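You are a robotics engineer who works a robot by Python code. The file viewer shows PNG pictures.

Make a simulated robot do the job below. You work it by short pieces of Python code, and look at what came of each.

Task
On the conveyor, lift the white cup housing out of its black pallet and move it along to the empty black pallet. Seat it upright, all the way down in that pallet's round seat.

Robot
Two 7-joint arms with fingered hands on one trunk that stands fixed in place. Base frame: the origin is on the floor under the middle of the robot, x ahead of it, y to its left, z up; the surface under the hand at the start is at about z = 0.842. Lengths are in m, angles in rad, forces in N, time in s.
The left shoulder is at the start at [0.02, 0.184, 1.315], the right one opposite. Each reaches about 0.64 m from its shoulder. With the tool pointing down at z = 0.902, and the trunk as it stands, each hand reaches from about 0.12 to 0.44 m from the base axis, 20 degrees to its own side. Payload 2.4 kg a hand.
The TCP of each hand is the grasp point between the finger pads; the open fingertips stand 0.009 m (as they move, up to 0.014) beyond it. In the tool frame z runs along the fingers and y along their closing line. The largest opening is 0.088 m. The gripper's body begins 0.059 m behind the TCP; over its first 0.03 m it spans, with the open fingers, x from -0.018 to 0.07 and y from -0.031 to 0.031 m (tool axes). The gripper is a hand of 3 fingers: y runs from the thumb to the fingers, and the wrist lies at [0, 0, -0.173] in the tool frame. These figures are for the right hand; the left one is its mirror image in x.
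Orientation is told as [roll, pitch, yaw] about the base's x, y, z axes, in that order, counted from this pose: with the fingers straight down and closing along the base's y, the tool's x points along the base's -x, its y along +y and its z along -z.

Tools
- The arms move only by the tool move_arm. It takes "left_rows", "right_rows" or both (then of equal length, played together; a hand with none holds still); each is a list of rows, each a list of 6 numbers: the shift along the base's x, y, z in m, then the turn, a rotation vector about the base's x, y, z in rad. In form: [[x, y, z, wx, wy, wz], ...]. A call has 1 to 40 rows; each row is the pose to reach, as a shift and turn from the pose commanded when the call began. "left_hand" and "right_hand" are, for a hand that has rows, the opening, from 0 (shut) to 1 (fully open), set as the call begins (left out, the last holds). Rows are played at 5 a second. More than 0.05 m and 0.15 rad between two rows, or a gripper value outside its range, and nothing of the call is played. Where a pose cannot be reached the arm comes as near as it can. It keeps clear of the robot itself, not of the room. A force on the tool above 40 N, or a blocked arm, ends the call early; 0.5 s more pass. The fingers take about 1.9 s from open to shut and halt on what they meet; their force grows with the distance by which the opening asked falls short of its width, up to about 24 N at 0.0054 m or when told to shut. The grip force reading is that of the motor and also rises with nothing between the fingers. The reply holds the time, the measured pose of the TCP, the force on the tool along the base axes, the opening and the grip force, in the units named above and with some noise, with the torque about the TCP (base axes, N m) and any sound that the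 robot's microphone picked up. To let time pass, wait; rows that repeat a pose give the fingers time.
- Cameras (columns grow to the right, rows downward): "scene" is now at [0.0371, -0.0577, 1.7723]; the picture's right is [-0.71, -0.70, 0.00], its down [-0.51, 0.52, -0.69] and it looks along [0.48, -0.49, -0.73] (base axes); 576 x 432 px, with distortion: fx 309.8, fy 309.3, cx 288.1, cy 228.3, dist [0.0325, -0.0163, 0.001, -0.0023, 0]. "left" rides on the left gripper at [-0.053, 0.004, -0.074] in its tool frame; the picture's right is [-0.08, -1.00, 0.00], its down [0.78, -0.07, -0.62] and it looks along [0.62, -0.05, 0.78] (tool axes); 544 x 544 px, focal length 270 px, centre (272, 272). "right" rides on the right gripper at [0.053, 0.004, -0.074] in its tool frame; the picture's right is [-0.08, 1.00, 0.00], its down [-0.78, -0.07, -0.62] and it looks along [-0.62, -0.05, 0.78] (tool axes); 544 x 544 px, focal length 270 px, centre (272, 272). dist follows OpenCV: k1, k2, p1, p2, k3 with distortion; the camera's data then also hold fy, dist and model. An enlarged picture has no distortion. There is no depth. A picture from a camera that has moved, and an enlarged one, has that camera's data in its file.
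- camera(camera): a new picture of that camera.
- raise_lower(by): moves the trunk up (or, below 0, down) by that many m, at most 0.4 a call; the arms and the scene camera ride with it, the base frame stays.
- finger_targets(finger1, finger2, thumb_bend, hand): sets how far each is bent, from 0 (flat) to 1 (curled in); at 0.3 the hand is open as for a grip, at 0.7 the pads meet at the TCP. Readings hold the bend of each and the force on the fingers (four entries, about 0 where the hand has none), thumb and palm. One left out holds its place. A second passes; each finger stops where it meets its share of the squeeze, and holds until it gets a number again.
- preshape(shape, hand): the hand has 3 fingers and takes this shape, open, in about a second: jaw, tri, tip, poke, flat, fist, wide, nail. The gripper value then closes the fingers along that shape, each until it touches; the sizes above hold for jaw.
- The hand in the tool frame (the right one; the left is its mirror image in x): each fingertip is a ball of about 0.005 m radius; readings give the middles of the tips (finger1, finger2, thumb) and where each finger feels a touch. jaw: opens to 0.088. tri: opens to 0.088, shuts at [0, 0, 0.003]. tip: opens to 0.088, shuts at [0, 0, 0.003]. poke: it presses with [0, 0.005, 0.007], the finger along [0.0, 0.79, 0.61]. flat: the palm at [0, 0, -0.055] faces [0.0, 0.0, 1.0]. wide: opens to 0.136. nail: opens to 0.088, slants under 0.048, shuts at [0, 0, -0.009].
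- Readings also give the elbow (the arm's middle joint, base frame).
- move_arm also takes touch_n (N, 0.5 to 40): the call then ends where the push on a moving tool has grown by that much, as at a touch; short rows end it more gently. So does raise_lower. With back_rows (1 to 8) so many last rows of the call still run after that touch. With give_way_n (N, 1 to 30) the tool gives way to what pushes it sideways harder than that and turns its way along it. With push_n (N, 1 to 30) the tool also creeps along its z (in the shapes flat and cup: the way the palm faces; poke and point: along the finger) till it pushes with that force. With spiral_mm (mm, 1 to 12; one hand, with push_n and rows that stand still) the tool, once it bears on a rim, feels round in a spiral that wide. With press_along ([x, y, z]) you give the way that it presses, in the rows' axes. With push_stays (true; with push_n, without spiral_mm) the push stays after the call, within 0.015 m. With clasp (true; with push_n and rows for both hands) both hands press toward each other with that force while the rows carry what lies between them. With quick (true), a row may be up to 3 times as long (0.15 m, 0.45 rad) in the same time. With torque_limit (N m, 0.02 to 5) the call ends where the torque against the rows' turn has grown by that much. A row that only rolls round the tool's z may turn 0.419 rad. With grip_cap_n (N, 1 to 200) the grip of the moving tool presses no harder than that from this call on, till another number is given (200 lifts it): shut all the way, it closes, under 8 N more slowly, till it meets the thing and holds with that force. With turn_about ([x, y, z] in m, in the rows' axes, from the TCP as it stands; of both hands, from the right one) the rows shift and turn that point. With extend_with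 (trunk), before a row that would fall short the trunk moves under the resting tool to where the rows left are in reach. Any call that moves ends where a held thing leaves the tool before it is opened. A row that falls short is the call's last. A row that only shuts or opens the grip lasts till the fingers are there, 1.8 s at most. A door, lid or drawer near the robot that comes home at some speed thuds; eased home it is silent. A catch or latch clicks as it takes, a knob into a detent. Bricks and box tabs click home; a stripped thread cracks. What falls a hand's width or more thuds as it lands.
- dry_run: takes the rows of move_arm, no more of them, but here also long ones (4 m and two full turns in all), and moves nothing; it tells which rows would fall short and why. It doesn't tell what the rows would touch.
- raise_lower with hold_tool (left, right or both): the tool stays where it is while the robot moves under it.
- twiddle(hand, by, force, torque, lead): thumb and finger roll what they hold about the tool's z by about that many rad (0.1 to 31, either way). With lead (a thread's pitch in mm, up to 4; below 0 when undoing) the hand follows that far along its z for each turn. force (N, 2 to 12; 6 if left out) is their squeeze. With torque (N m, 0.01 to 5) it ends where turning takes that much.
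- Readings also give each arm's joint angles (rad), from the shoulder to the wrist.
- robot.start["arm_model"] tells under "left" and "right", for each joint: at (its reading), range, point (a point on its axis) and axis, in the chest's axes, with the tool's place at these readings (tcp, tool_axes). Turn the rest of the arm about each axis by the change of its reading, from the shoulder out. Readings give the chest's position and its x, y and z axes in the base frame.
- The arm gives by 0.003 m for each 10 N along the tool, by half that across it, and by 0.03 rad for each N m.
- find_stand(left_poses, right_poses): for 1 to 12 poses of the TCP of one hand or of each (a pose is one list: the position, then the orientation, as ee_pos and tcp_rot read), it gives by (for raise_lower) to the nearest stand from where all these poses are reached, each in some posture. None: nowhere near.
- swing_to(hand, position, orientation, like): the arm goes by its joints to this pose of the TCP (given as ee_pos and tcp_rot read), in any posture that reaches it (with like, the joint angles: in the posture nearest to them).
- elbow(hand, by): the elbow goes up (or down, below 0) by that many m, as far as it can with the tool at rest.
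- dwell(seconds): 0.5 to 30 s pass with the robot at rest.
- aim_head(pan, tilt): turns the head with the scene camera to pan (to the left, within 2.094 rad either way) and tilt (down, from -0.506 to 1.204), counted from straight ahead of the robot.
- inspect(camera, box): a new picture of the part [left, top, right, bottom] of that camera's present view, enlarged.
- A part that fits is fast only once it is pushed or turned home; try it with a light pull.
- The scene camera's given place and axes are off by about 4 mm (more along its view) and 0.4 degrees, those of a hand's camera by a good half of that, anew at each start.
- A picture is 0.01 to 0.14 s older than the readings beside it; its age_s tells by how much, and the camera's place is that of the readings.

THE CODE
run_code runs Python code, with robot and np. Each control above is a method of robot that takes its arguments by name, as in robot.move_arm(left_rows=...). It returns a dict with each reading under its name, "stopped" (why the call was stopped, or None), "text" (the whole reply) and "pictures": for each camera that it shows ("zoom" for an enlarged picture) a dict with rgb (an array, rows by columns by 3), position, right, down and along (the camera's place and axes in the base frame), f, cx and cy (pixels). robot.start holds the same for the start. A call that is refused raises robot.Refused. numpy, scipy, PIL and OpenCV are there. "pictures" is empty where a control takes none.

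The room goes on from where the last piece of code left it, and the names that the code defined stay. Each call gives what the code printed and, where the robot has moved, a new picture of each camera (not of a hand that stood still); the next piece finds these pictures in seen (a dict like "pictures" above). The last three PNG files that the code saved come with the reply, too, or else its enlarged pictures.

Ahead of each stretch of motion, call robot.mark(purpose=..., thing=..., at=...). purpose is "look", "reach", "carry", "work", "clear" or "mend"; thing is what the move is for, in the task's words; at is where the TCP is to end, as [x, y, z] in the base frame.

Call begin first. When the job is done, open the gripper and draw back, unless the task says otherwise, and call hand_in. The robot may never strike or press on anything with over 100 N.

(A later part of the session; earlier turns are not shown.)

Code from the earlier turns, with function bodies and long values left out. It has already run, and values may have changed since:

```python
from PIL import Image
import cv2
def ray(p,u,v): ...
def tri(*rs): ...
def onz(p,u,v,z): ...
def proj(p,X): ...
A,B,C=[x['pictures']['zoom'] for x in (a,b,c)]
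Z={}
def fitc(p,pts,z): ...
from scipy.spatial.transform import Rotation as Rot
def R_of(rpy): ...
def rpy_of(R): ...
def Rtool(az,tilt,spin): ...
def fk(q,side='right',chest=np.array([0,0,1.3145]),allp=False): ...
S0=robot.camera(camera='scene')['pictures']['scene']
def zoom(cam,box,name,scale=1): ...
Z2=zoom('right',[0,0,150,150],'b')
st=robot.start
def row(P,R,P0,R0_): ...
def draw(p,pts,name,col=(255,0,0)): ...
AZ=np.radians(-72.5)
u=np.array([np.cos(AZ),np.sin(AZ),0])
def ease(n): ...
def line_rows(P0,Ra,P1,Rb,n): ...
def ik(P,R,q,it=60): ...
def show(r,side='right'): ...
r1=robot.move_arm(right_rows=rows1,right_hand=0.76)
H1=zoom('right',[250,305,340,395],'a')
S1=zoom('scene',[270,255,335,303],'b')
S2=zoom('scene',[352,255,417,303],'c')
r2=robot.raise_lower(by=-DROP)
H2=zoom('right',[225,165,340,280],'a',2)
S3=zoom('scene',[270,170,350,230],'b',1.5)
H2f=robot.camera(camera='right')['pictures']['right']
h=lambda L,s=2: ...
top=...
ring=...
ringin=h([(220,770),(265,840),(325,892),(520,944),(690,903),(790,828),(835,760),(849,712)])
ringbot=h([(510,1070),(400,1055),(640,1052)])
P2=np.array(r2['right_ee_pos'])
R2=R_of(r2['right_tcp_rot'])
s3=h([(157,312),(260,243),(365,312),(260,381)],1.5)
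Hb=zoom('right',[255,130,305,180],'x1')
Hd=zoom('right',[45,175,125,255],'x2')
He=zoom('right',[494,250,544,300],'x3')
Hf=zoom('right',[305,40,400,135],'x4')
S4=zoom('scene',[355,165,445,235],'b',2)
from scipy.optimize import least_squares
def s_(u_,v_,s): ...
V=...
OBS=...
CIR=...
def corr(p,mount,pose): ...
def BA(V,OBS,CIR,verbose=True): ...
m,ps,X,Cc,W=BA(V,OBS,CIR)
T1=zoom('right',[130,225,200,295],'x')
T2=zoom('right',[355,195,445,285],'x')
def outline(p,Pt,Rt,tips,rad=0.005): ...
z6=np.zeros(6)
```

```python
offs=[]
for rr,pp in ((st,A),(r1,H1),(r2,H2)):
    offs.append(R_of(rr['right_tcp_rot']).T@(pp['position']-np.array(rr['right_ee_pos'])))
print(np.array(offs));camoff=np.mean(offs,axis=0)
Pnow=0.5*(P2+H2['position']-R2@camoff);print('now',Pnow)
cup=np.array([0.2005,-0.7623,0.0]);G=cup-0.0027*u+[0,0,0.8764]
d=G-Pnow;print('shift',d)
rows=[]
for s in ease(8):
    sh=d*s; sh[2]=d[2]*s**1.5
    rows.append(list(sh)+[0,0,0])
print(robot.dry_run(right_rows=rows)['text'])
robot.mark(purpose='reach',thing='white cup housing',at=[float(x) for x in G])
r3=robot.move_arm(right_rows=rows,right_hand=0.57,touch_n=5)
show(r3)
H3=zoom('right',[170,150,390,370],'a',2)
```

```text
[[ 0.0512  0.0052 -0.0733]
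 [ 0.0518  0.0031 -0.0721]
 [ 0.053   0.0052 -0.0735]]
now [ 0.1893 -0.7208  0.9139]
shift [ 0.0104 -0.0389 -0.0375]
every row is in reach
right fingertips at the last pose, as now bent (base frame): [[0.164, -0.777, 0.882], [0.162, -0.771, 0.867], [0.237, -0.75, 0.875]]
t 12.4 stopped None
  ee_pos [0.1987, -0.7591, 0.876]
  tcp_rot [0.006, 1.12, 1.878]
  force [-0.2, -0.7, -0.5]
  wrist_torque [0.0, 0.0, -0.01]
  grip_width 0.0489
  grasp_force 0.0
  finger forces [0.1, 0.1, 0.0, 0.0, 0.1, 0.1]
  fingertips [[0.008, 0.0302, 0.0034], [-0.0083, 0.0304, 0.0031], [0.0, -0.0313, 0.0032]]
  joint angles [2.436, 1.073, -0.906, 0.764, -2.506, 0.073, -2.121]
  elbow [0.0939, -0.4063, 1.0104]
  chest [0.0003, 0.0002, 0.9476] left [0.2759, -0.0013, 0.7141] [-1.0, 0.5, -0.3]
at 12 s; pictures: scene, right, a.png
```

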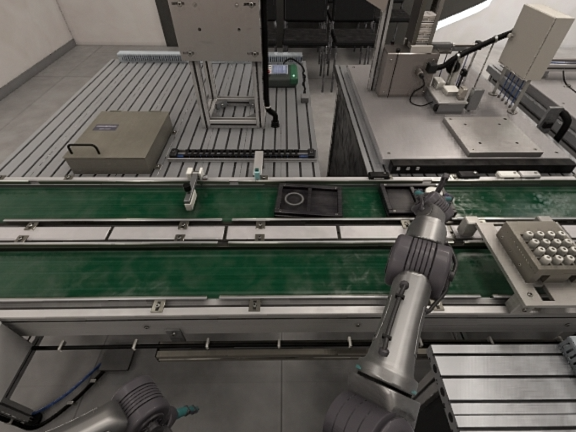

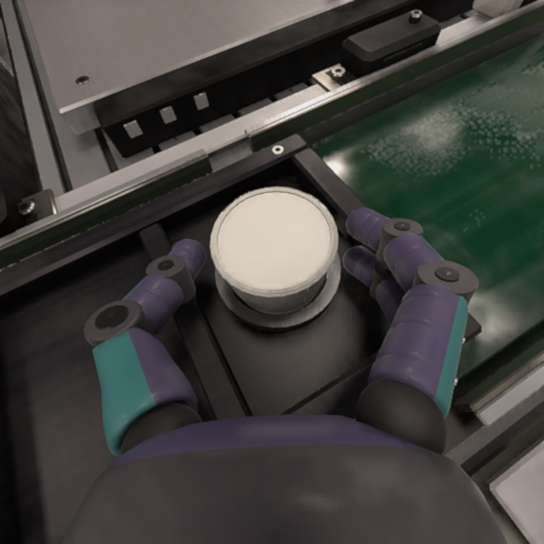

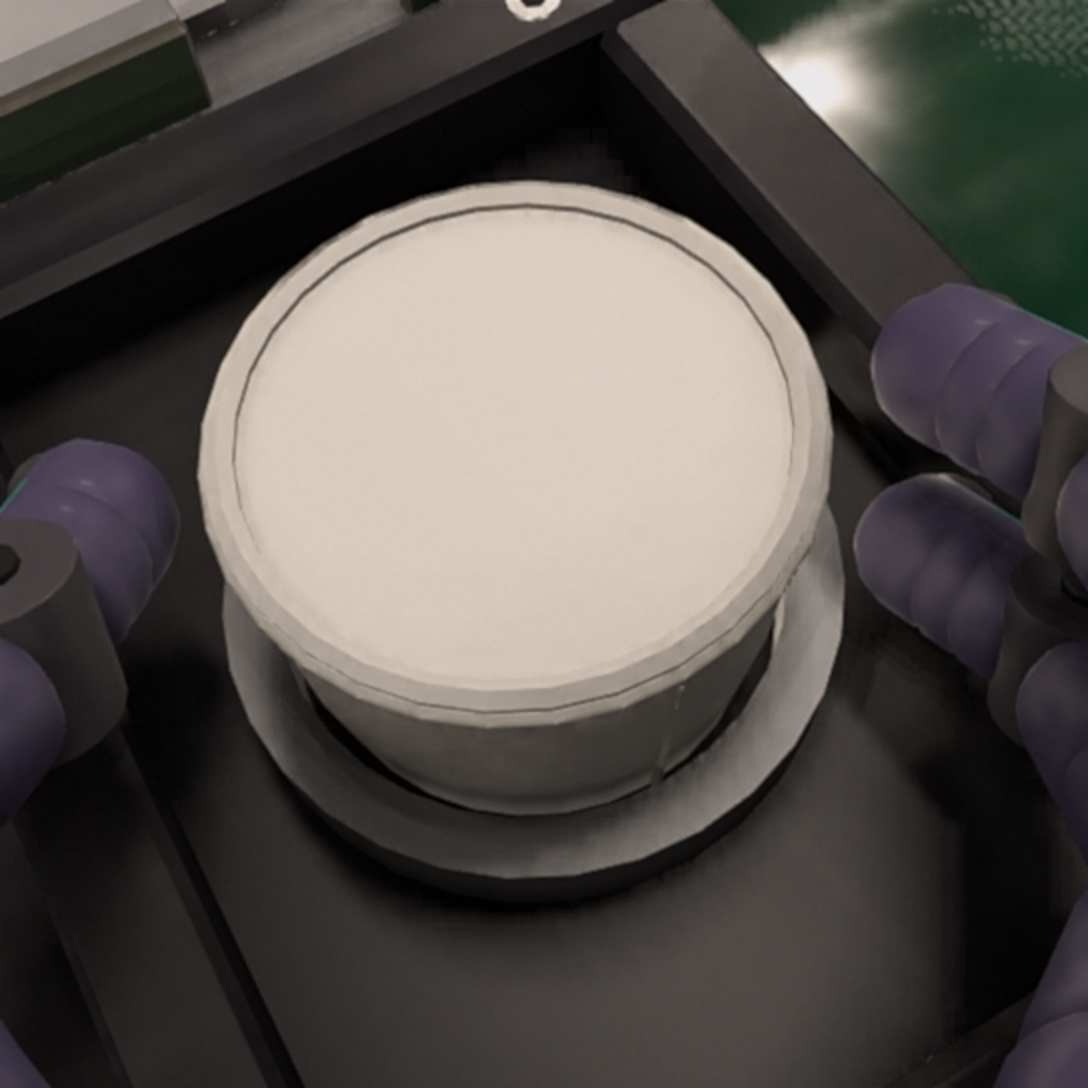

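```python
top3=h([(197,470),(208,405),(250,325),(320,250),(410,199),(530,180),(620,191),(700,224),(765,280),(812,350),(832,430),(824,510),(790,585),(715,665),(620,712),(490,729),(350,690),(275,640),(220,565)])
ring3=h([(222,615),(232,680),(275,765),(350,832),(430,866),(510,879),(600,870),(690,838),(765,778),(820,700),(843,620),(842,570)])
H3c=corr(H3,m['r'],z6)
for z in (0.881,0.883,0.885): print(z,'top',fitc(H3c,top3,z))
for z in (0.859,0.861,0.863): print(z,'ring',fitc(H3c,ring3,z))
P3=np.array(r3['right_ee_pos']);R3=R_of(r3['right_tcp_rot'])
print('tcp from cam',H3['position']-R3@camoff)
for t in r3['right_fingertips']:
    X=H3['position']-R3@camoff+R3@np.array(t);dd=X-cup;print(X,'along',round(dd@u,4),'side',round(dd@R3[:,1]*1-dd[2]*R3[2,1],4))
```

```text
0.881 top (array([ 0.2012, -0.7623]), np.float64(0.0426), np.float64(0.00022))
0.883 top (array([ 0.2007, -0.761 ]), np.float64(0.0415), np.float64(0.00021))
0.885 top (array([ 0.2003, -0.7598]), np.float64(0.0404), np.float64(0.00021))
0.859 ring (array([ 0.2014, -0.7624]), np.float64(0.0508), np.float64(6e-05))
0.861 ring (array([ 0.2011, -0.7615]), np.float64(0.0498), np.float64(6e-05))
0.863 ring (array([ 0.2007, -0.7605]), np.float64(0.0487), np.float64(6e-05))
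tcp from cam [ 0.1996 -0.7585  0.8759]
[ 0.1728 -0.7737  0.8817] along 0.0025 side 0.0299
[ 0.1703 -0.7668  0.8672] along -0.0048 side 0.0301
[ 0.2304 -0.7519  0.8744] along -0.0009 side -0.0316
at 12 s; pictures: none, as the robot has not moved
```

```python
sh=0.001*u+np.array([0.0004,0,-0.0008])
robot.mark(purpose='reach',thing='white cup housing',at=[float(x) for x in P3+sh])
r4=robot.move_arm(right_rows=[list(sh)+[0,0,0]]*5,right_hand=0.0,grip_cap_n=14)
print(r4['text'])
H4=zoom('right',[170,150,390,370],'a',2)
```

```text
t: 13.9
left_ee_pos: [0.2758, -0.0014, 0.7141]
left_tcp_rot: [0.001, 0.001, 0.0]
left_force: [0.4, -0.1, 0.1]
left_mean force: [0.03, 0.14, 0.13]
left_wrist_torque: [0.0, 0.0, -0.01]
left_grip_width: 0.088
left_grasp_force: 0.0
left_shape: jaw
left_bend: [0.3, 0.3, 0.3]
left_finger forces: [0.0, 0.0, 0.1, 0.0, 0.0, 0.1]
left_fingertips: [[-0.0079, 0.0488, 0.0024], [0.0069, 0.0488, 0.0032], [-0.0003, -0.0496, 0.0025]]
left_joint angles: [1.857, 0.105, 1.014, 1.831, 1.745, 1.002, 0.023]
left_elbow: [0.2578, 0.1867, 1.0021]
right_ee_pos: [0.1995, -0.7612, 0.875]
right_tcp_rot: [0.009, 1.12, 1.881]
right_force: [-2.0, -1.6, 1.1]
right_mean force: [-0.61, -0.52, 0.77]
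right_wrist_torque: [0.01, 0.07, 0.0]
right_grip_width: 0.0333
right_grasp_force: 10.5
right_shape: jaw
right_bend: [0.54, 0.54, 0.56]
right_finger forces: [4.8, 5.7, 0.0, 0.0, 7.9, 0.0]
right_fingertips: [[0.0089, 0.0228, 0.0028], [-0.0079, 0.0233, 0.0032], [-0.0008, -0.0222, 0.0017]]
right_touch: [[0.0073, 0.0202, 0.0018], [-0.0087, 0.0208, 0.0055], [-0.0002, -0.018, 0.0022]]
right_joint angles: [2.41, 1.079, -0.897, 0.744, -2.501, 0.08, -2.112]
right_elbow: [0.0948, -0.4033, 1.0102]
right joints allow a turn about the tool's z of: [5.585, -1.222]
trunk travel left (down, up): [-0.161, 0.669]
chest position: [0.0001, 0.0001, 0.9476]
chest axes: [[1.0, -0.0002, 0.0], [0.0002, 1.0, 0.0002], [0.0, -0.0002, 1.0]]
head pan, tilt: [-0.792, 0.815]
at 14 s; pictures: scene, right, a.png
```

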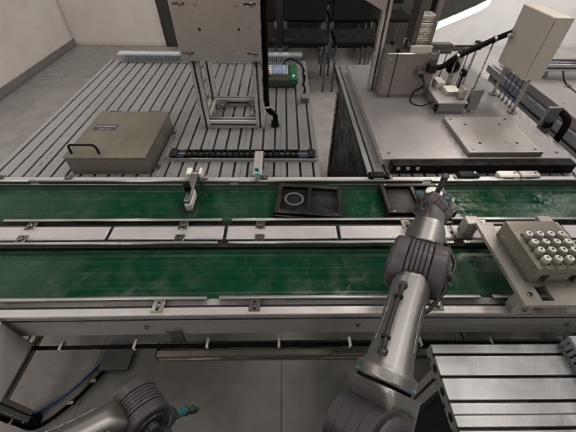

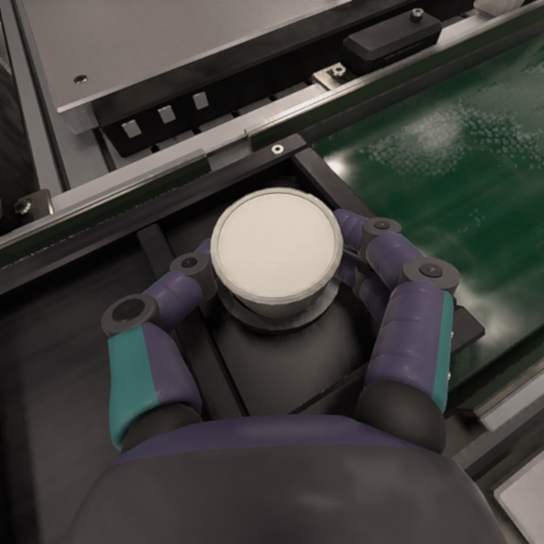

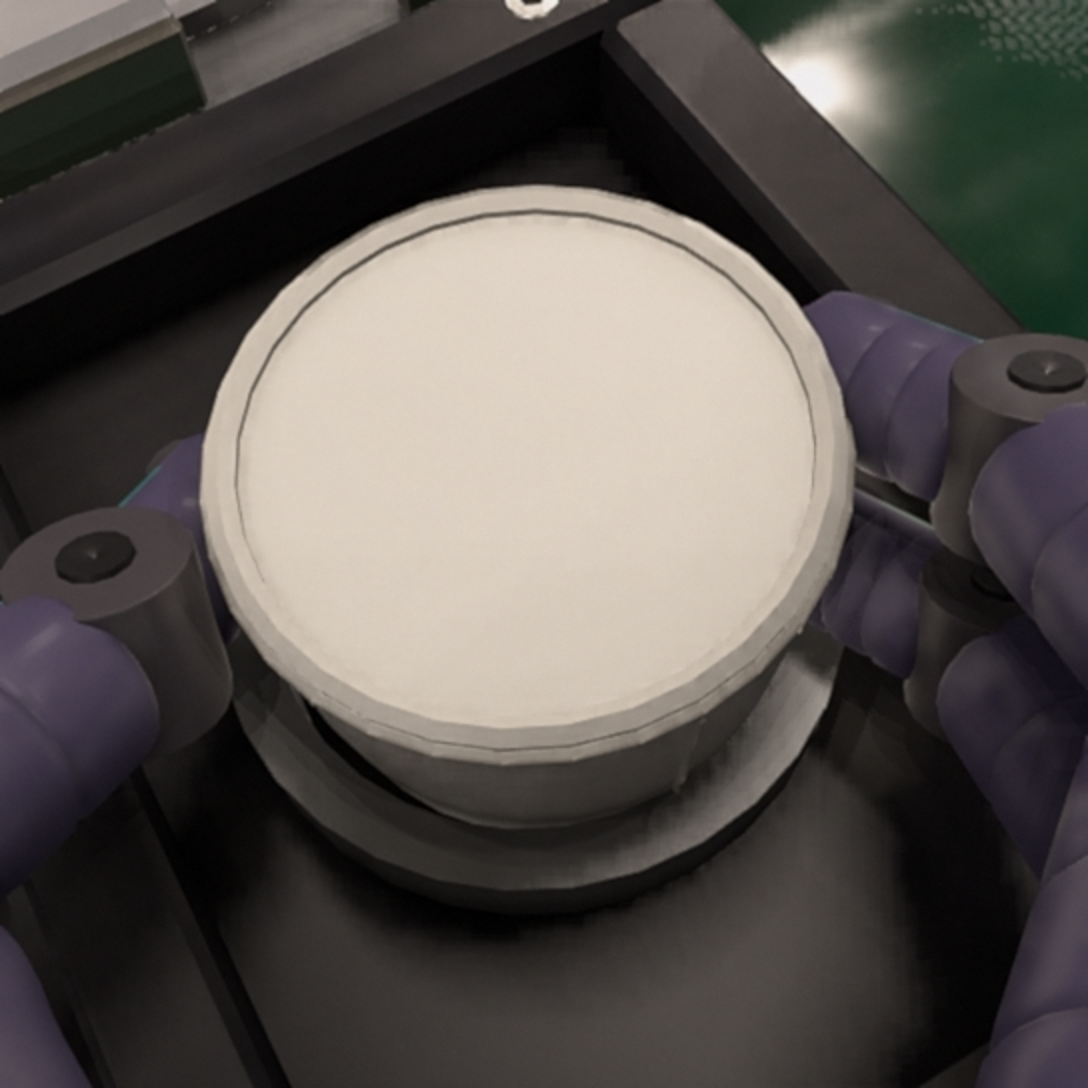

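```python
P4=np.array(r4['right_ee_pos'])
robot.mark(purpose='carry',thing='white cup housing',at=[float(x) for x in P4+[0,0,0.032]])
r5=robot.move_arm(right_rows=[[0,0,z,0,0,0] for z in (0.002,0.006,0.012,0.019,0.026,0.032)])
show(r5);print(r5.get('right_touch'))
H5=zoom('right',[170,150,390,370],'a',2)
```

```text
t 15.5 stopped None
  ee_pos [0.1996, -0.7614, 0.9065]
  tcp_rot [0.005, 1.12, 1.879]
  force [-1.0, 0.5, 0.0]
  wrist_torque [0.03, -0.02, 0.0]
  grip_width 0.0329
  grasp_force 9.8
  finger forces [4.1, 5.1, 0.0, 0.0, 9.3, 0.0]
  fingertips [[0.0084, 0.0217, 0.0035], [-0.0082, 0.0227, 0.0026], [-0.0003, -0.0211, 0.0022]]
  joint angles [2.428, 1.016, -1.026, 0.714, -2.464, 0.183, -2.042]
  elbow [0.1005, -0.3997, 1.019]
  chest [0.0003, 0.0001, 0.9476] left [0.2759, -0.0014, 0.714] [-0.4, 1.1, 0.1]
[[0.007, 0.0185, 0.0018], [-0.0066, 0.0186, 0.0033], [-0.0002, -0.0181, 0.0022]]
at 16 s; pictures: scene, right, a.png
```

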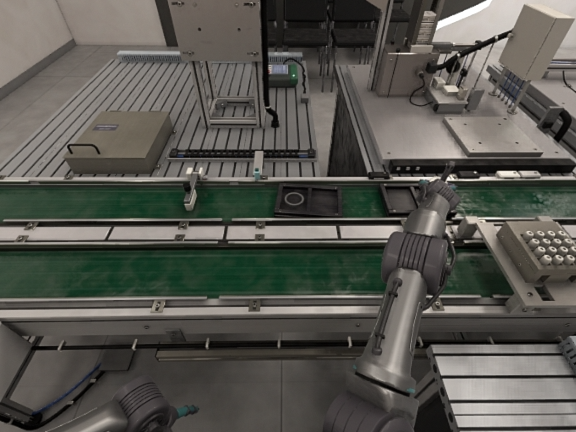

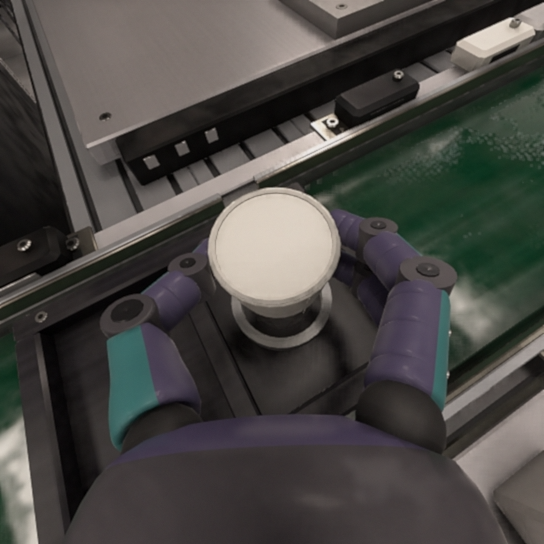

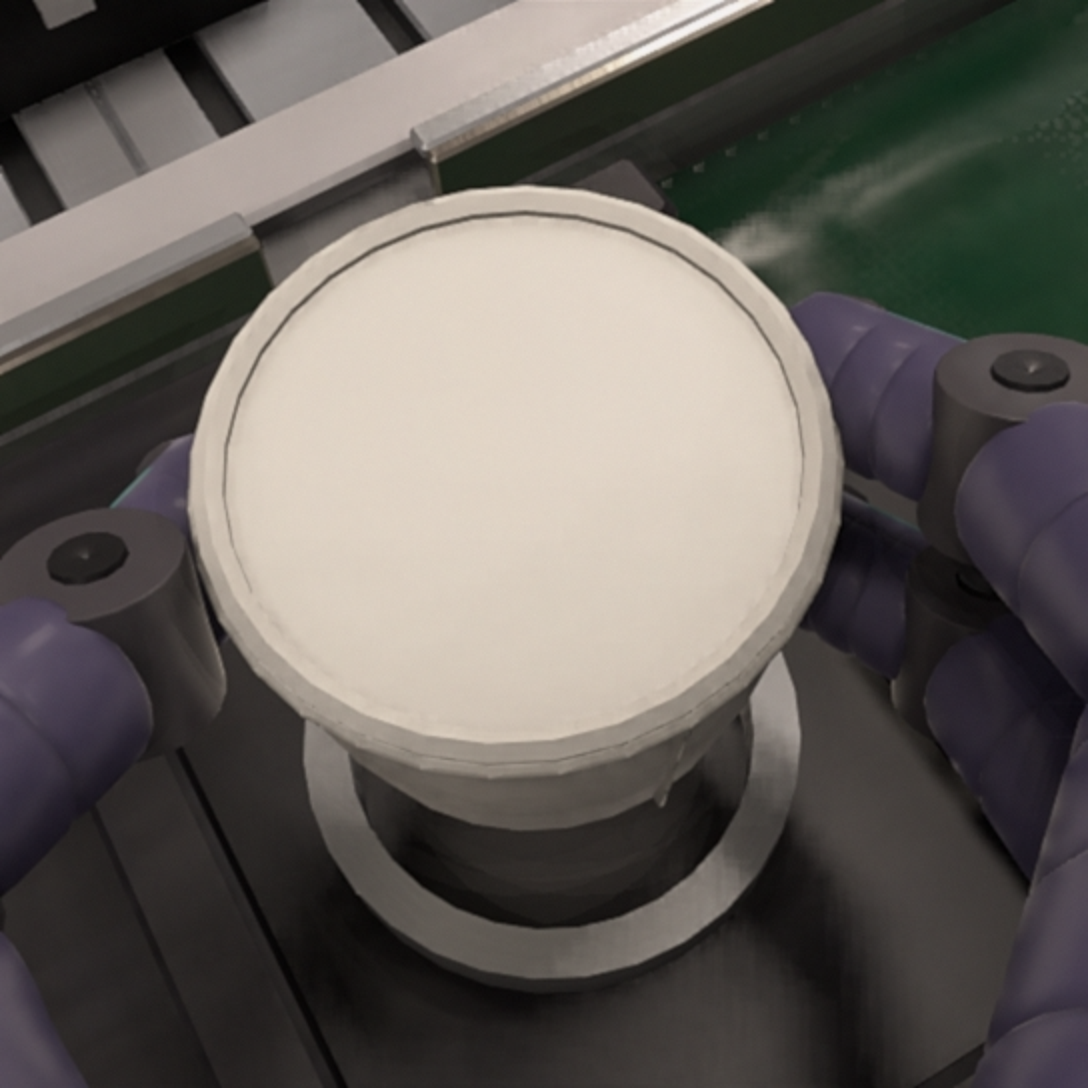

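```python
def rimpts(p,pts0,win=6):
    # refine a rough outline along its normals to the strongest bright->dark edge
    g=cv2.GaussianBlur(p['rgb'].astype(np.float32)[:,:,:2].mean(2),(0,0),0.8)
    (cx,cy),(a_,b_),ang=cv2.fitEllipse(np.array(pts0,np.float32));ang=np.radians(ang);out=[]
    from scipy.ndimage import map_coordinates
    for t in np.linspace(0,2*np.pi,90,endpoint=False):
        e=np.array([a_/2*np.cos(t),b_/2*np.sin(t)]);e=np.array([e[0]*np.cos(ang)-e[1]*np.sin(ang),e[0]*np.sin(ang)+e[1]*np.cos(ang)])
        n=e/np.linalg.norm(e);s=np.arange(-win,win,0.25);xy=np.array([cx,cy])+e+s[:,None]*n
        v=map_coordinates(g,[xy[:,1],xy[:,0]],order=1);k=np.argmin(np.gradient(v));out.append(xy[k])
    return np.array(out)
def circ3d(p,pts,r,c0,n0=(0,0)):
    rs=[ray(p,a_,b_) for a_,b_ in pts];o=rs[0][0];D=np.array([x[1] for x in rs])
    def f(x):
        n=np.array([x[3],x[4],1.]);n/=np.linalg.norm(n);t=((x[:3]-o)@n)/(D@n);P=o+D*t[:,None]
        return (np.linalg.norm(P-x[:3],axis=1)-r)*1e4
    s=least_squares(f,np.r_[c0,n0],loss='soft_l1',x_scale=[.001]*3+[.02]*2)
    n=np.array([s.x[3],s.x[4],1.]);return s.x[:3],n/np.linalg.norm(n),np.std(s.fun)/10
top5=h([(189,490),(200,410),(245,325),(320,252),(420,202),(525,185),(620,197),(700,231),(765,285),(818,370),(843,470),(835,545),(800,625),(740,700),(650,758),(500,779),(365,750),(290,705),(215,610)])
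side=np.cross([0,0,1],u)
res={}
for nm,p,pts,c0 in (('H2',H2,top,[.2,-.762,.882]),('H3',H3,top3,[.2,-.762,.882]),('H5',H5,top5,[.2,-.762,.915])):
    pc=corr(p,m['r'],z6);e=rimpts(p,pts,4)
    c_,n_,sd=circ3d(pc,e,0.0211,c0);res[nm]=(c_,n_)
    print(nm,c_,n_,round(sd,3),'tilt along u',np.degrees(n_@u).round(1),'left',np.degrees(n_@side).round(1))
    im=p['rgb'].copy()
    for a_,b_ in e: cv2.circle(im,(int(round(a_)),int(round(b_))),1,(255,0,0),-1)
Image.fromarray(im).save('a.png')
S5=zoom('scene',[405,160,475,215],'b')
ring5=h([(303,760),(318,835),(365,900),(450,957),(545,978),(620,969),(695,930),(760,865),(793,795),(800,730),(790,680)])
print('ring from here',fitc(corr(H5,m['r'],z6),ring5,0.8607))
```

```text
H2 [ 0.2009 -0.763   0.8822] [-0.0031  0.0188  0.9998] 0.059 tilt along u -1.1 left 0.2
H3 [ 0.2013 -0.762   0.8812] [-0.0006  0.0204  0.9998] 0.059 tilt along u -1.1 left 0.3
H5 [ 0.2011 -0.7609  0.9139] [-0.0268  0.0837  0.9961] 0.104 tilt along u -5.0 left -0.0
ring from here (array([ 0.2015, -0.7622]), np.float64(0.0501), np.float64(0.00012))
at 16 s; pictures: a.png, b.png
```

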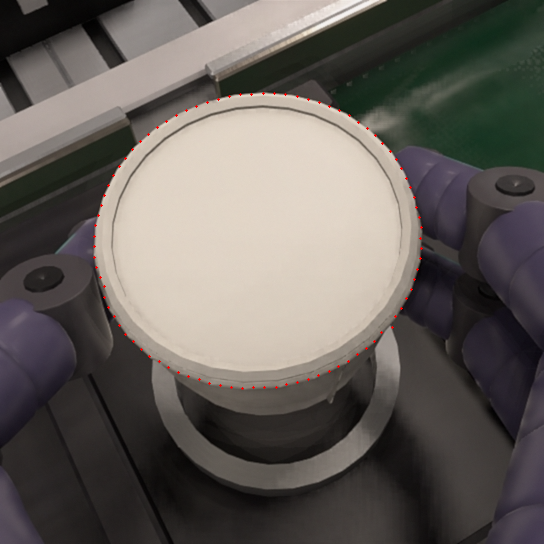

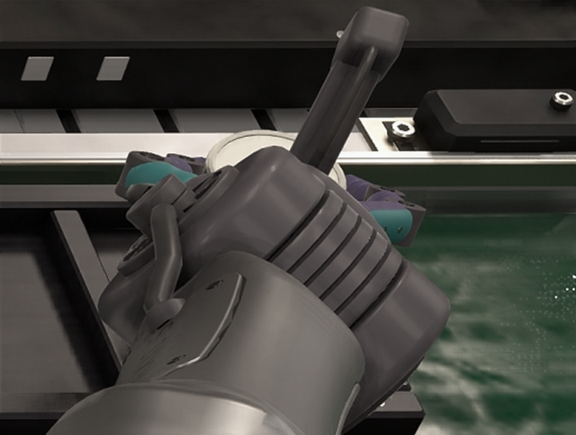

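```python
P5=np.array(r5['right_ee_pos']);R5=R_of(r5['right_tcp_rot']);H5c=corr(H5,m['r'],z6)
T5=H5['position']-R5@camoff;print('tcp',P5,T5)
def intool(p,T,R,u_,v_,x):
    o,d=ray(p,u_,v_);o=R.T@(o-T);d=R.T@d;return o+d*(x-o[0])/d[0]
print('distal knuckle',intool(H5c,T5,R5,*s_(1030,378,2),0.015),'edge',intool(H5c,T5,R5,*s_(934,385,2),0.015))
print('thumb knuckle',intool(H5c,T5,R5,*s_(88,565,2),0.007),'edge',intool(H5c,T5,R5,*s_(186,548,2),0.007))
F5=corr(seen['right'],m['r'],z6)
print('mid knuckle',intool(F5,T5,R5,428,270,0.016),intool(F5,T5,R5,401,270,0.016))
# divider heights / places
print('P1 divider near end',tri(ray(W['H1'],215,457),ray(W['H2f'],*s_(529,658,2)),ray(W['A'],290,223)))
print('P1 divider far end',tri(ray(W['H1'],66,187),ray(W['H2f'],*s_(393,415,2)),ray(W['S2'],270,113),ray(W['S4'],*s_(738,270,2))))
print('P2 divider near/left',tri(ray(W['S1'],277,317),ray(W['S3'],*s_(396,441,1.5)),ray(W['B'],343,249)))
print('P2 divider far/left',tri(ray(W['S1'],293,125),ray(W['S3'],*s_(416,197,1.5)),ray(W['B'],212,342)))
es=(X['f']-X['e'])[:2];es/=np.linalg.norm(es);en=np.array([es[1],-es[0]]);dc=Cc['dring'][:2]
for nm,uv in (('div near',(396,441)),('div far',(416,197)),('end near',(99,416)),('end far',(137,176)),('near bar inner',(250,431)),('far bar inner',(270,181))):
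    for z in (0.862,0.865):
        p=onz(W['S3'],*s_(*uv,1.5),z)[:2]-dc;print(nm,z,round(p@es,4),round(p@en,4))
e1=(X['c']-X['a'])[:2];e1/=np.linalg.norm(e1)
print('P1 end bar inner',[(onz(W['H1'],a_,b_,0.864)[:2]-Cc['ring'][:2])@e1 for a_,b_ in ((265,70),(420,326))])
```

```text
tcp [ 0.1996 -0.7614  0.9065] [ 0.2003 -0.7606  0.9069]
distal knuckle [ 0.015   0.0282 -0.012 ] edge [ 0.015   0.0231 -0.012 ]
thumb knuckle [ 0.007  -0.026  -0.0119] edge [ 0.007  -0.0202 -0.0109]
mid knuckle [ 0.016   0.0318 -0.0326] [ 0.016   0.0266 -0.032 ]
P1 divider near end (array([ 0.1941, -0.7058,  0.8644]), [0.0003389834389042086, 0.0004872948620327131, 0.00019778704137160186])
P1 divider far end (array([ 0.2568, -0.7691,  0.8636]), [0.0002945250227847229, 0.00039958267629793074, 0.000501380933203508, 0.00010809159185700361])
P2 divider near/left (array([ 0.3989, -0.4973,  0.8626]), [0.0005233962461232383, 0.00038241559268062186, 0.00020518937444887316])
P2 divider far/left (array([ 0.4556, -0.5678,  0.8616]), [0.0003550696159361675, 0.00023162025001862408, 0.00019063476411655618])
Traceback (most recent call last):
  File "code25", line 15, in <module>
    es=(X['f']-X['e'])[:2];es/=np.linalg.norm(es);en=np.array([es[1],-es[0]]);dc=Cc['dring'][:2]
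        ~^^^^^
IndexError: only integers, slices (`:`), ellipsis (`...`), numpy.newaxis (`None`) and integer or boolean arrays are valid indices
at 16 s; pictures: none, as the robot has not moved
```

```python
Sx={n:tri(*[ray(W[v],a_,b_) for v,a_,b_ in OBS[n]])[0] for n in 'acef'}
es=(Sx['f']-Sx['e'])[:2];es/=np.linalg.norm(es);en=np.array([es[1],-es[0]]);dc=Cc['dring'][:2]
for nm,uv in (('div near',(396,441)),('div far',(416,197)),('end near',(99,416)),('end far',(137,176)),('near bar inner',(250,431)),('far bar inner',(270,181))):
    p=onz(W['S3'],*s_(*uv,1.5),0.8635)[:2]-dc;print(nm,round(p@es,4),round(p@en,4))
e1=(Sx['c']-Sx['a'])[:2];e1/=np.linalg.norm(e1)
print('P1 end bar inner',[(onz(W['H1'],a_,b_,0.864)[:2]-Cc['ring'][:2])@e1 for a_,b_ in ((265,70),(420,326))])
# cup in the tool frame
ctop,cn_=res['H5'];bias=res['H3'][1]
fix=Rot.align_vectors([[0,0,1]],[bias])[0].as_matrix();cn_=fix@cn_
ctop_t=R5.T@(ctop-T5);cn_t=R5.T@cn_;cbot_t=ctop_t-0.029*cn_t
print('cup top/axis/bottom in tool',ctop_t,cn_t,cbot_t)
Rup=Rot.align_vectors([[0,0,1]],[cn_])[0].as_matrix()@R5
seat=np.array([0.4547,-0.5093,0.8525])
for azd in (-60,-66,-72.5,-78):
    Rd=Rot.from_euler('z',np.radians(azd)-AZ).as_matrix()@Rup
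    Td=seat-Rd@cbot_t
    out=[]
    for nm,pt in (('lowtip',[-0.008,0.0227,0.003]),('lowtip open',[-0.008,0.029,0.003]),('knuckle',[-0.015,0.0335,-0.012]),('knuckle open',[-0.015,0.039,-0.010])):
        Q=Td+Rd@np.array(pt);out.append((nm,round((Q[:2]-seat[:2])@es,4),round((Q[:2]-seat[:2])@en,4),round(Q[2],4)))
    wr=Td-0.173*Rd[:,2]
    print(azd,Td,'wrist dist',np.linalg.norm(wr-[0.02,-0.184,0.948]).round(3),out)
```

```text
div near -0.035 -0.0449
div far -0.0352 0.044
end near 0.0344 -0.0433
end far 0.035 0.0453
near bar inner -0.0011 -0.0449
far bar inner 0.0015 0.0466
P1 end bar inner [np.float64(-0.03614975373646816), np.float64(-0.034468586322157324)]
cup top/axis/bottom in tool [ 0.0065 -0.0006 -0.0025] [ 0.8682  0.0082 -0.4961] [-0.0187 -0.0009  0.0119]
-60 [ 0.4536 -0.5087  0.8746] wrist dist 0.409 [('lowtip', np.float64(-0.0228), np.float64(-0.0061), np.float64(0.8663)), ('lowtip open', np.float64(-0.029), np.float64(-0.0071), np.float64(0.8664)), ('knuckle', np.float64(-0.0309), np.float64(-0.0241), np.float64(0.8678)), ('knuckle open', np.float64(-0.0366), np.float64(-0.0232), np.float64(0.8669))]
-66 [ 0.4536 -0.5086  0.8746] wrist dist 0.418 [('lowtip', np.float64(-0.022), np.float64(-0.0084), np.float64(0.8663)), ('lowtip open', np.float64(-0.0281), np.float64(-0.0101), np.float64(0.8664)), ('knuckle', np.float64(-0.0282), np.float64(-0.0272), np.float64(0.8678)), ('knuckle open', np.float64(-0.0339), np.float64(-0.0269), np.float64(0.8669))]
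-72.5 [ 0.4537 -0.5085  0.8746] wrist dist 0.43 [('lowtip', np.float64(-0.0209), np.float64(-0.0109), np.float64(0.8663)), ('lowtip open', np.float64(-0.0268), np.float64(-0.0132), np.float64(0.8664)), ('knuckle', np.float64(-0.0249), np.float64(-0.0302), np.float64(0.8678)), ('knuckle open', np.float64(-0.0307), np.float64(-0.0306), np.float64(0.8669))]
-78 [ 0.4538 -0.5084  0.8746] wrist dist 0.441 [('lowtip', np.float64(-0.0198), np.float64(-0.0128), np.float64(0.8663)), ('lowtip open', np.float64(-0.0254), np.float64(-0.0157), np.float64(0.8664)), ('knuckle', np.float64(-0.0219), np.float64(-0.0324), np.float64(0.8678)), ('knuckle open', np.float64(-0.0276), np.float64(-0.0334), np.float64(0.8669))]
at 16 s; pictures: none, as the robot has not moved
```

```python
Rd=Rot.from_euler('z',np.radians(-66)-AZ).as_matrix()@Rup
Td=seat-Rd@cbot_t
Tn=0.5*(P5+T5)
hover=Td+[0,0,0.020]
rv=Rot.from_matrix(Rd@R5.T).as_rotvec();rows=[]
for s in ease(18):
    sh=(hover-Tn)*s;sh[2]+=0.016*np.sin(np.pi*s)**0.7 if s<1 else 0
    rows.append([float(x) for x in np.r_[sh,rv*s]])
q=np.array(r5['right_joint angles'])
for rw in rows[::3]+[rows[-1]]:
    q=ik(Tn+rw[:3]+[0,0,0.367],Rot.from_rotvec(rw[3:]).as_matrix()@R5,q);print(q.round(2),(fk(q,allp=True)[2][3]-[0,0,0.367]).round(3))
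dr=robot.dry_run(right_rows=rows);print(dr['text'])
if dr['text'].startswith('every row is in reach'):
    robot.mark(purpose='carry',thing='white cup housing',at=[float(x) for x in hover])
    r6=robot.move_arm(right_rows=rows)
    show(r6);print(r6.get('right_touch'),hover,rpy_of(Rd))
    H6=zoom('right',[170,150,390,370],'a',2)
    S6=zoom('scene',[260,160,350,228],'b',1.5)
```

```text
[ 2.44  0.98 -1.03  0.77 -2.46  0.16 -2.04] [ 0.104 -0.395  1.027]
[ 2.47  0.8  -1.    1.01 -2.43  0.06 -2.05] [ 0.125 -0.372  1.056]
[ 2.38  0.58 -0.97  1.2  -2.35  0.01 -1.97] [ 0.16  -0.333  1.074]
[ 2.21  0.32 -1.01  1.29 -2.22  0.08 -1.83] [ 0.204 -0.281  1.068]
[ 2.    0.1  -1.16  1.26 -2.11  0.25 -1.6 ] [ 0.239 -0.231  1.035]
[ 1.84 -0.03 -1.3   1.16 -2.11  0.4  -1.36] [ 0.253 -0.203  1.004]
[ 1.78 -0.05 -1.36  1.11 -2.13  0.45 -1.26] [ 0.256 -0.197  0.992]
every row is in reach
right fingertips at the last pose, as now bent (base frame): [[0.436, -0.523, 0.901], [0.433, -0.516, 0.887], [0.474, -0.501, 0.894]]
t 19.7 stopped None
  ee_pos [0.4534, -0.5089, 0.8951]
  tcp_rot [0.018, 1.049, 2.004]
  force [0.5, 0.0, -0.7]
  wrist_torque [-0.02, -0.03, -0.01]
  grip_width 0.0328
  grasp_force 8.9
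  finger forces [4.1, 4.9, 0.0, 0.0, 9.1, 0.0]
  fingertips [[0.0084, 0.0217, 0.0035], [-0.0082, 0.0227, 0.0026], [-0.0003, -0.0211, 0.0022]]
  joint angles [1.792, -0.054, -1.333, 1.112, -2.157, 0.443, -1.248]
  elbow [0.2558, -0.1962, 0.9964]
  chest [0.0004, 0.0002, 0.9476] left [0.276, -0.0013, 0.714] [0.2, -0.6, 0.8]
[[0.0073, 0.0192, 0.0024], [-0.0068, 0.0189, 0.0026], [0.0, -0.0181, 0.0018]] [ 0.4536 -0.5086  0.8946] [0.0165 1.0516 2.0026]
at 20 s; pictures: scene, right, a.png, b.png
```

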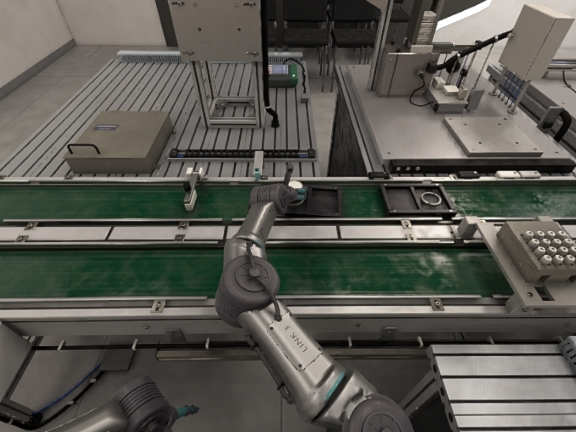

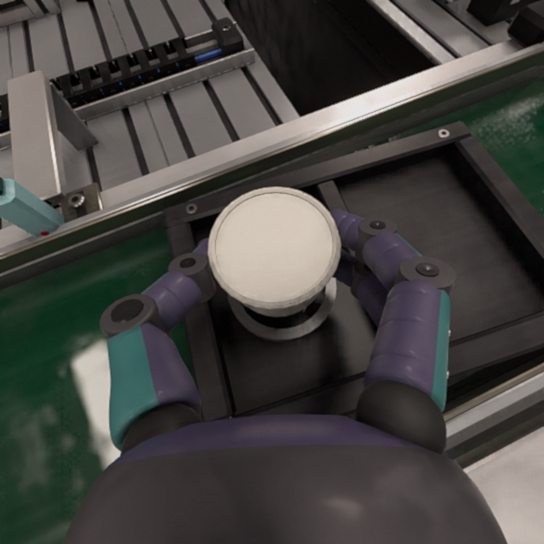

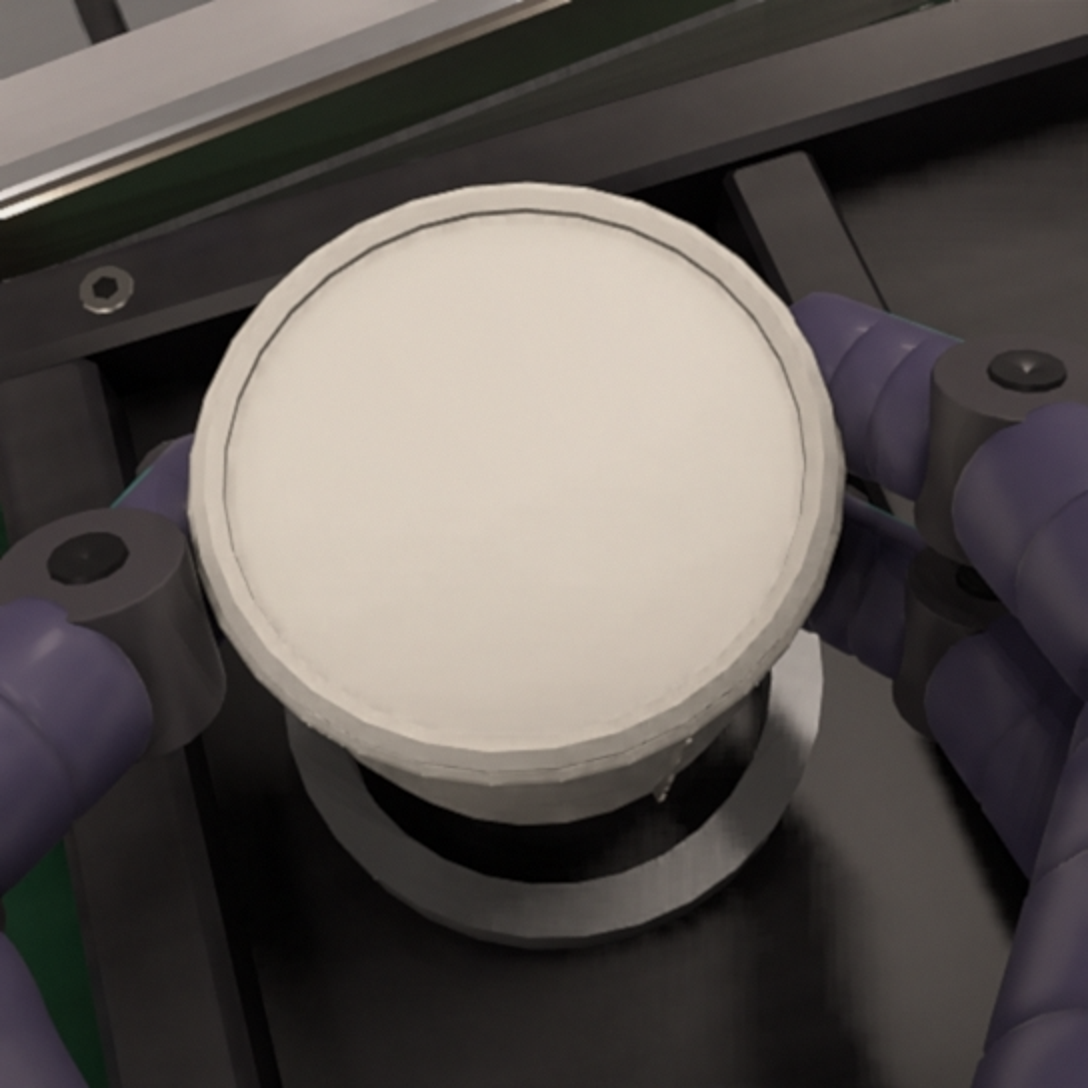

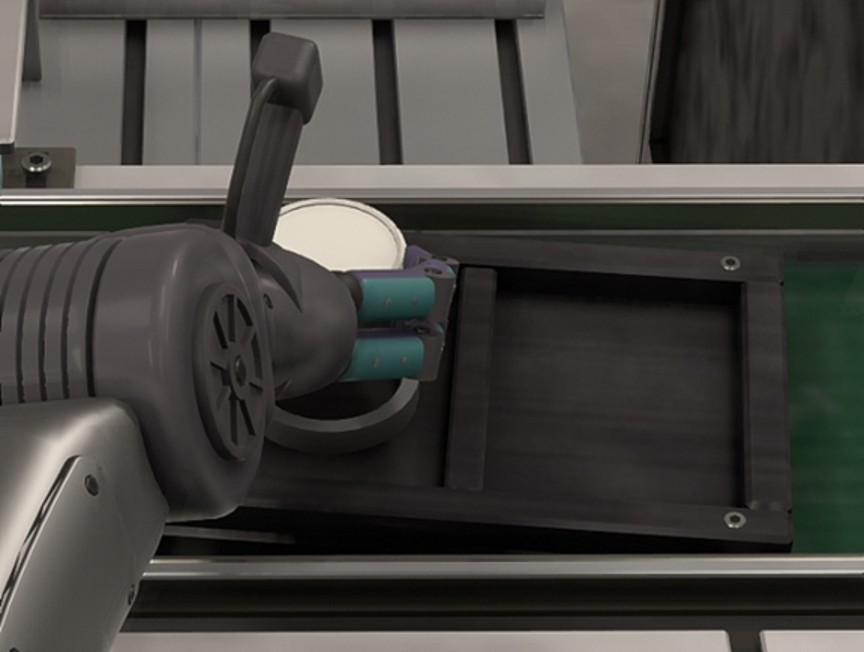

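```python
H6c=corr(H6,m['r'],z6)
P6=np.array(r6['right_ee_pos']);R6=R_of(r6['right_tcp_rot']);T6=H6['position']-R6@camoff
top6=h([(188,490),(200,410),(245,325),(320,250),(420,200),(525,181),(620,194),(700,229),(765,283),(818,370),(845,470),(837,545),(803,627),(740,705),(650,762),(500,785),(365,755),(290,708),(213,610)])
c6,n6,sd=circ3d(H6c,rimpts(H6,top6,4),0.0211,[0.454,-0.509,0.9]);n6=fix@n6
print('cup top',c6,'axis',n6,sd,'bottom',c6-0.029*n6,'in tool',R6.T@(c6-T6),R6.T@n6)
ring6=h([(287,725),(296,765),(325,825),(372,878),(445,922),(530,939),(605,933),(680,905),(745,858),(795,790),(822,710),(820,650)])
rin6=h([(359,770),(395,822),(455,864),(530,883),(600,879),(665,853),(720,810),(757,750),(771,690)])
for z in (0.859,0.8605,0.862): print(z,fitc(H6c,ring6,z),fitc(H6c,rin6,z))
# visible bottom edge of the cup
bot6=h([(400,790),(450,812),(520,824),(590,816),(655,793),(700,757)])
for dz in (0.027,0.029,0.031): print(dz,fitc(H6c,bot6,c6[2]-dz))
print('screw g',onz(H6c,*s_(106,287,2),0.8645),'tcp',P6,T6)
```

```text
cup top [ 0.4566 -0.5081  0.9015] axis [-0.0119  0.031   0.9994] 0.12166144107326612 bottom [ 0.4569 -0.509   0.8725] in tool [ 0.0064 -0.0009 -0.003 ] [ 0.8499  0.0072 -0.5269]
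0.859 (array([ 0.4559, -0.5091]), np.float64(0.0507), np.float64(0.00013)) (array([ 0.4556, -0.5091]), np.float64(0.0409), np.float64(6e-05))
0.8605 (array([ 0.4556, -0.5086]), np.float64(0.05), np.float64(0.00013)) (array([ 0.4553, -0.5086]), np.float64(0.0404), np.float64(6e-05))
0.862 (array([ 0.4554, -0.5081]), np.float64(0.0494), np.float64(0.00013)) (array([ 0.4551, -0.5081]), np.float64(0.0399), np.float64(6e-05))
0.027 (array([ 0.4574, -0.5102]), np.float64(0.0402), np.float64(7e-05))
0.029 (array([ 0.4578, -0.5109]), np.float64(0.041), np.float64(7e-05))
0.031 (array([ 0.4581, -0.5116]), np.float64(0.0418), np.float64(7e-05))
screw g [ 0.5126 -0.5299  0.8645] tcp [ 0.4534 -0.5089  0.8951] [ 0.4554 -0.5079  0.8944]
at 20 s; pictures: none, as the robot has not moved
```

```python
bot=c6-0.029*n6;ringc=np.array([0.4554,-0.5086])
rv=Rot.align_vectors([[0,0,1]],[n6])[0].as_rotvec();arm=bot-T6
rows=[]
for dz,s in ((0.002,0.3),(0.005,0.7),(0.008,1),(0.011,1),(0.014,1),(0.0165,1),(0.0185,1),(0.020,1),(0.0213,1),(0.0225,1)):
    Rk=Rot.from_rotvec(rv*s).as_matrix()
    sh=np.r_[(ringc-bot[:2])*s,-dz]+arm-Rk@arm
    rows.append([float(x) for x in np.r_[sh,rv*s]])
print(np.array(rows[-1]))
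robot.mark(purpose='carry',thing='white cup housing',at=[float(x) for x in P6+rows[-3][:3]])
r7=robot.move_arm(right_rows=rows,touch_n=4)
show(r7);print(r7.get('right_touch'));print(r7['text'][:300])
H7=zoom('right',[170,150,390,370],'a',2)
S7=zoom('scene',[260,160,350,228],'b',1.5)
```

```text
[-0.0013 -0.0003 -0.0225  0.031   0.0119  0.    ]
t 22.2 stopped stopped in row 10 (right hand): the force on the tool changed by as much as was asked; the commanded pose now lies on the row's line, as far along as the tool got
  ee_pos [0.4532, -0.5086, 0.8763]
  tcp_rot [0.009, 1.02, 1.996]
  force [-0.3, 0.0, 1.4]
  wrist_torque [-0.02, 0.01, 0.01]
  grip_width 0.0321
  grasp_force 12.5
  finger forces [5.8, 7.8, 0.0, 0.0, 11.6, 0.0]
  fingertips [[0.0078, 0.0218, 0.0029], [-0.0082, 0.0227, 0.0026], [0.0004, -0.0218, 0.0036]]
  joint angles [1.773, -0.042, -1.302, 1.112, -2.142, 0.433, -1.258]
  elbow [0.2593, -0.198, 0.9929]
  chest [0.0003, 0.0003, 0.9476] left [0.2759, -0.0012, 0.714] [0.2, -0.3, 0.1]
[[0.006, 0.0193, 0.0016], [-0.0078, 0.0207, 0.0051], [-0.0003, -0.0177, 0.0023]]
t: 22.2
left_ee_pos: [0.2759, -0.0012, 0.714]
left_tcp_rot: [0.001, 0.001, 0.0]
left_force: [0.2, -0.3, 0.1]
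left_wrist_torque: [0.03, 0.0, 0.05]
left_grip_width: 0.088
left_grasp_force: 0.0
left_shape: jaw
left_bend: [0.3, 0.3, 0.3]
left_finger forces: [0.1, 0.0, 0.1, 0.1, 0.0, 0.1]
left_fingertips
at 22 s; pictures: scene, right, a.png, b.png
```

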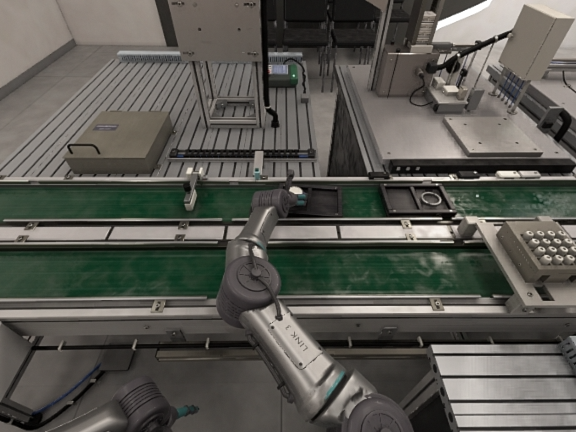

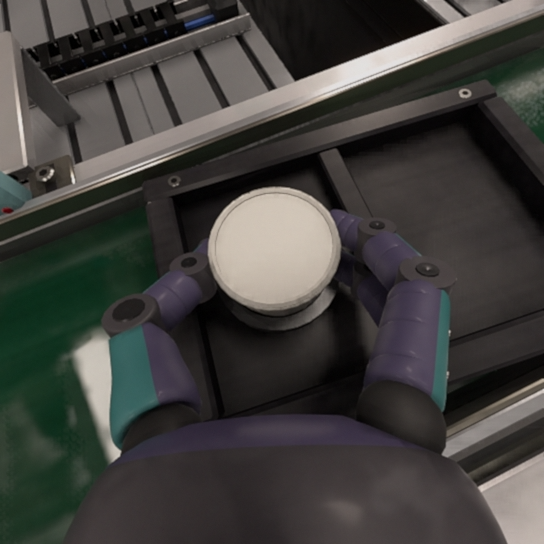

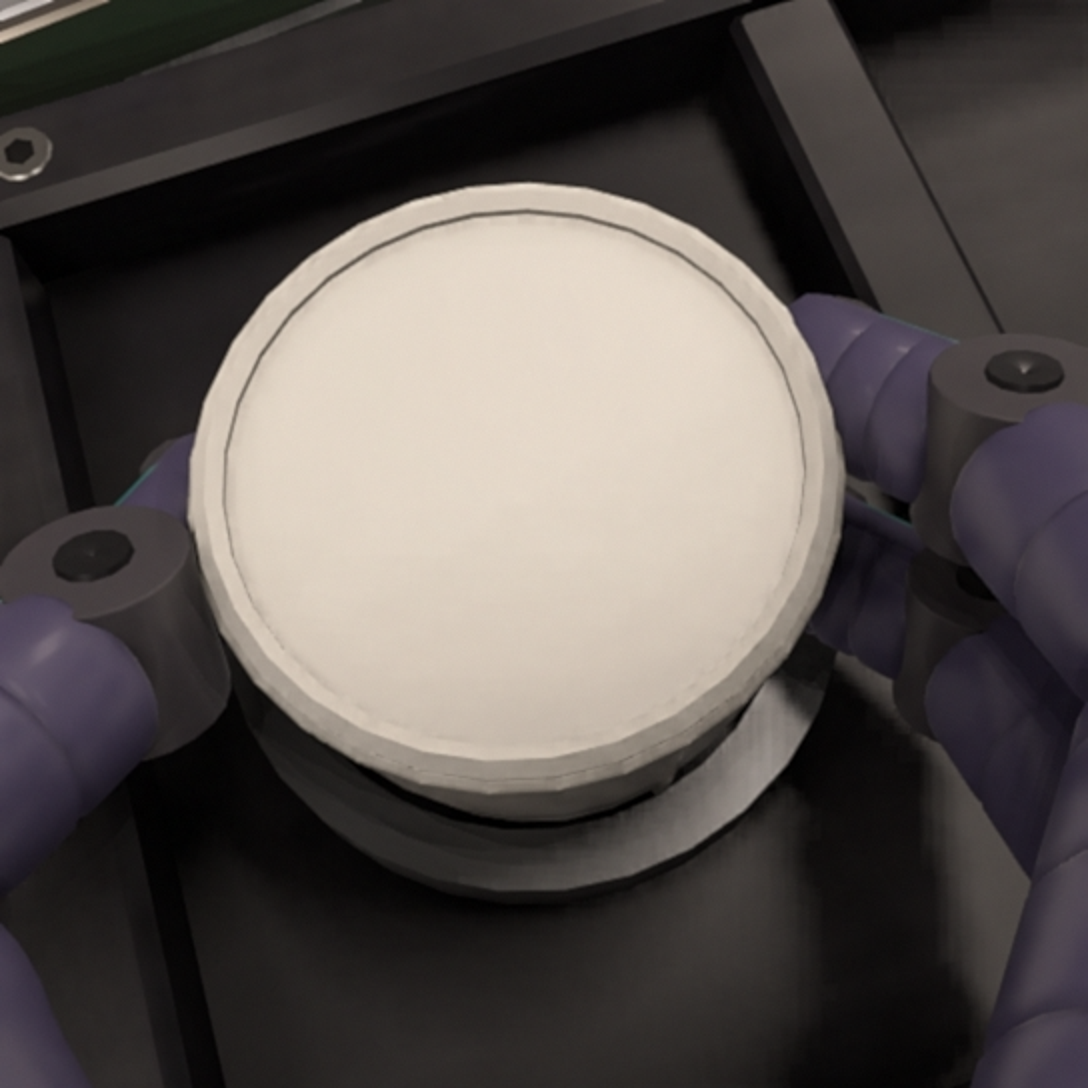

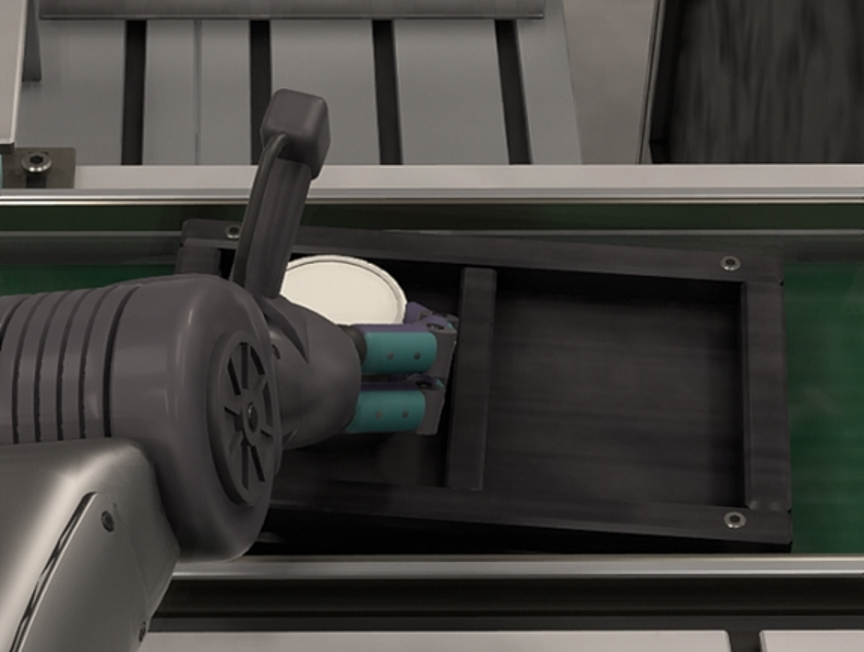

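```python
H7c=corr(H7,m['r'],z6)
top7=h([(188,490),(200,410),(245,325),(320,250),(420,200),(525,182),(620,194),(700,229),(765,283),(818,370),(846,480),(837,550),(803,632),(740,712),(650,768),(510,793),(365,762),(290,712),(213,612)])
c7,n7,sd=circ3d(H7c,rimpts(H7,top7,4),0.0211,[0.454,-0.509,0.88]);n7=fix@n7
print('cup top',c7,'axis',n7,'bottom',c7-0.029*n7)
ring7=h([(250,735),(285,785),(360,848),(440,880),(520,891),(605,883),(690,850),(760,795),(812,725),(833,660)])
for z in (0.859,0.8605,0.862): print(z,fitc(H7c,ring7,z))
print('original: top',res['H3'][0],'ring',fitc(H3c,ring3,0.8605))
P7=np.array(r7['right_ee_pos']);R7=R_of(r7['right_tcp_rot']);T7=H7['position']-R7@camoff;print(P7,T7)
print('lower tip',T7+R7@np.array(r7['right_fingertips'][1]))
```

```text
cup top [ 0.4541 -0.5089  0.882 ] axis [-0.0129  0.0298  0.9995] bottom [ 0.4545 -0.5097  0.853 ]
0.859 (array([ 0.4547, -0.5099]), np.float64(0.0505), np.float64(8e-05))
0.8605 (array([ 0.4545, -0.5094]), np.float64(0.0498), np.float64(8e-05))
0.862 (array([ 0.4542, -0.5089]), np.float64(0.049), np.float64(8e-05))
original: top [ 0.2013 -0.762   0.8812] ring (array([ 0.2011, -0.7617]), np.float64(0.05), np.float64(6e-05))
[ 0.4532 -0.5086  0.8763] [ 0.4533 -0.5089  0.8752]
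lower tip [ 0.4316 -0.5162  0.8669]
at 22 s; pictures: none, as the robot has not moved
```

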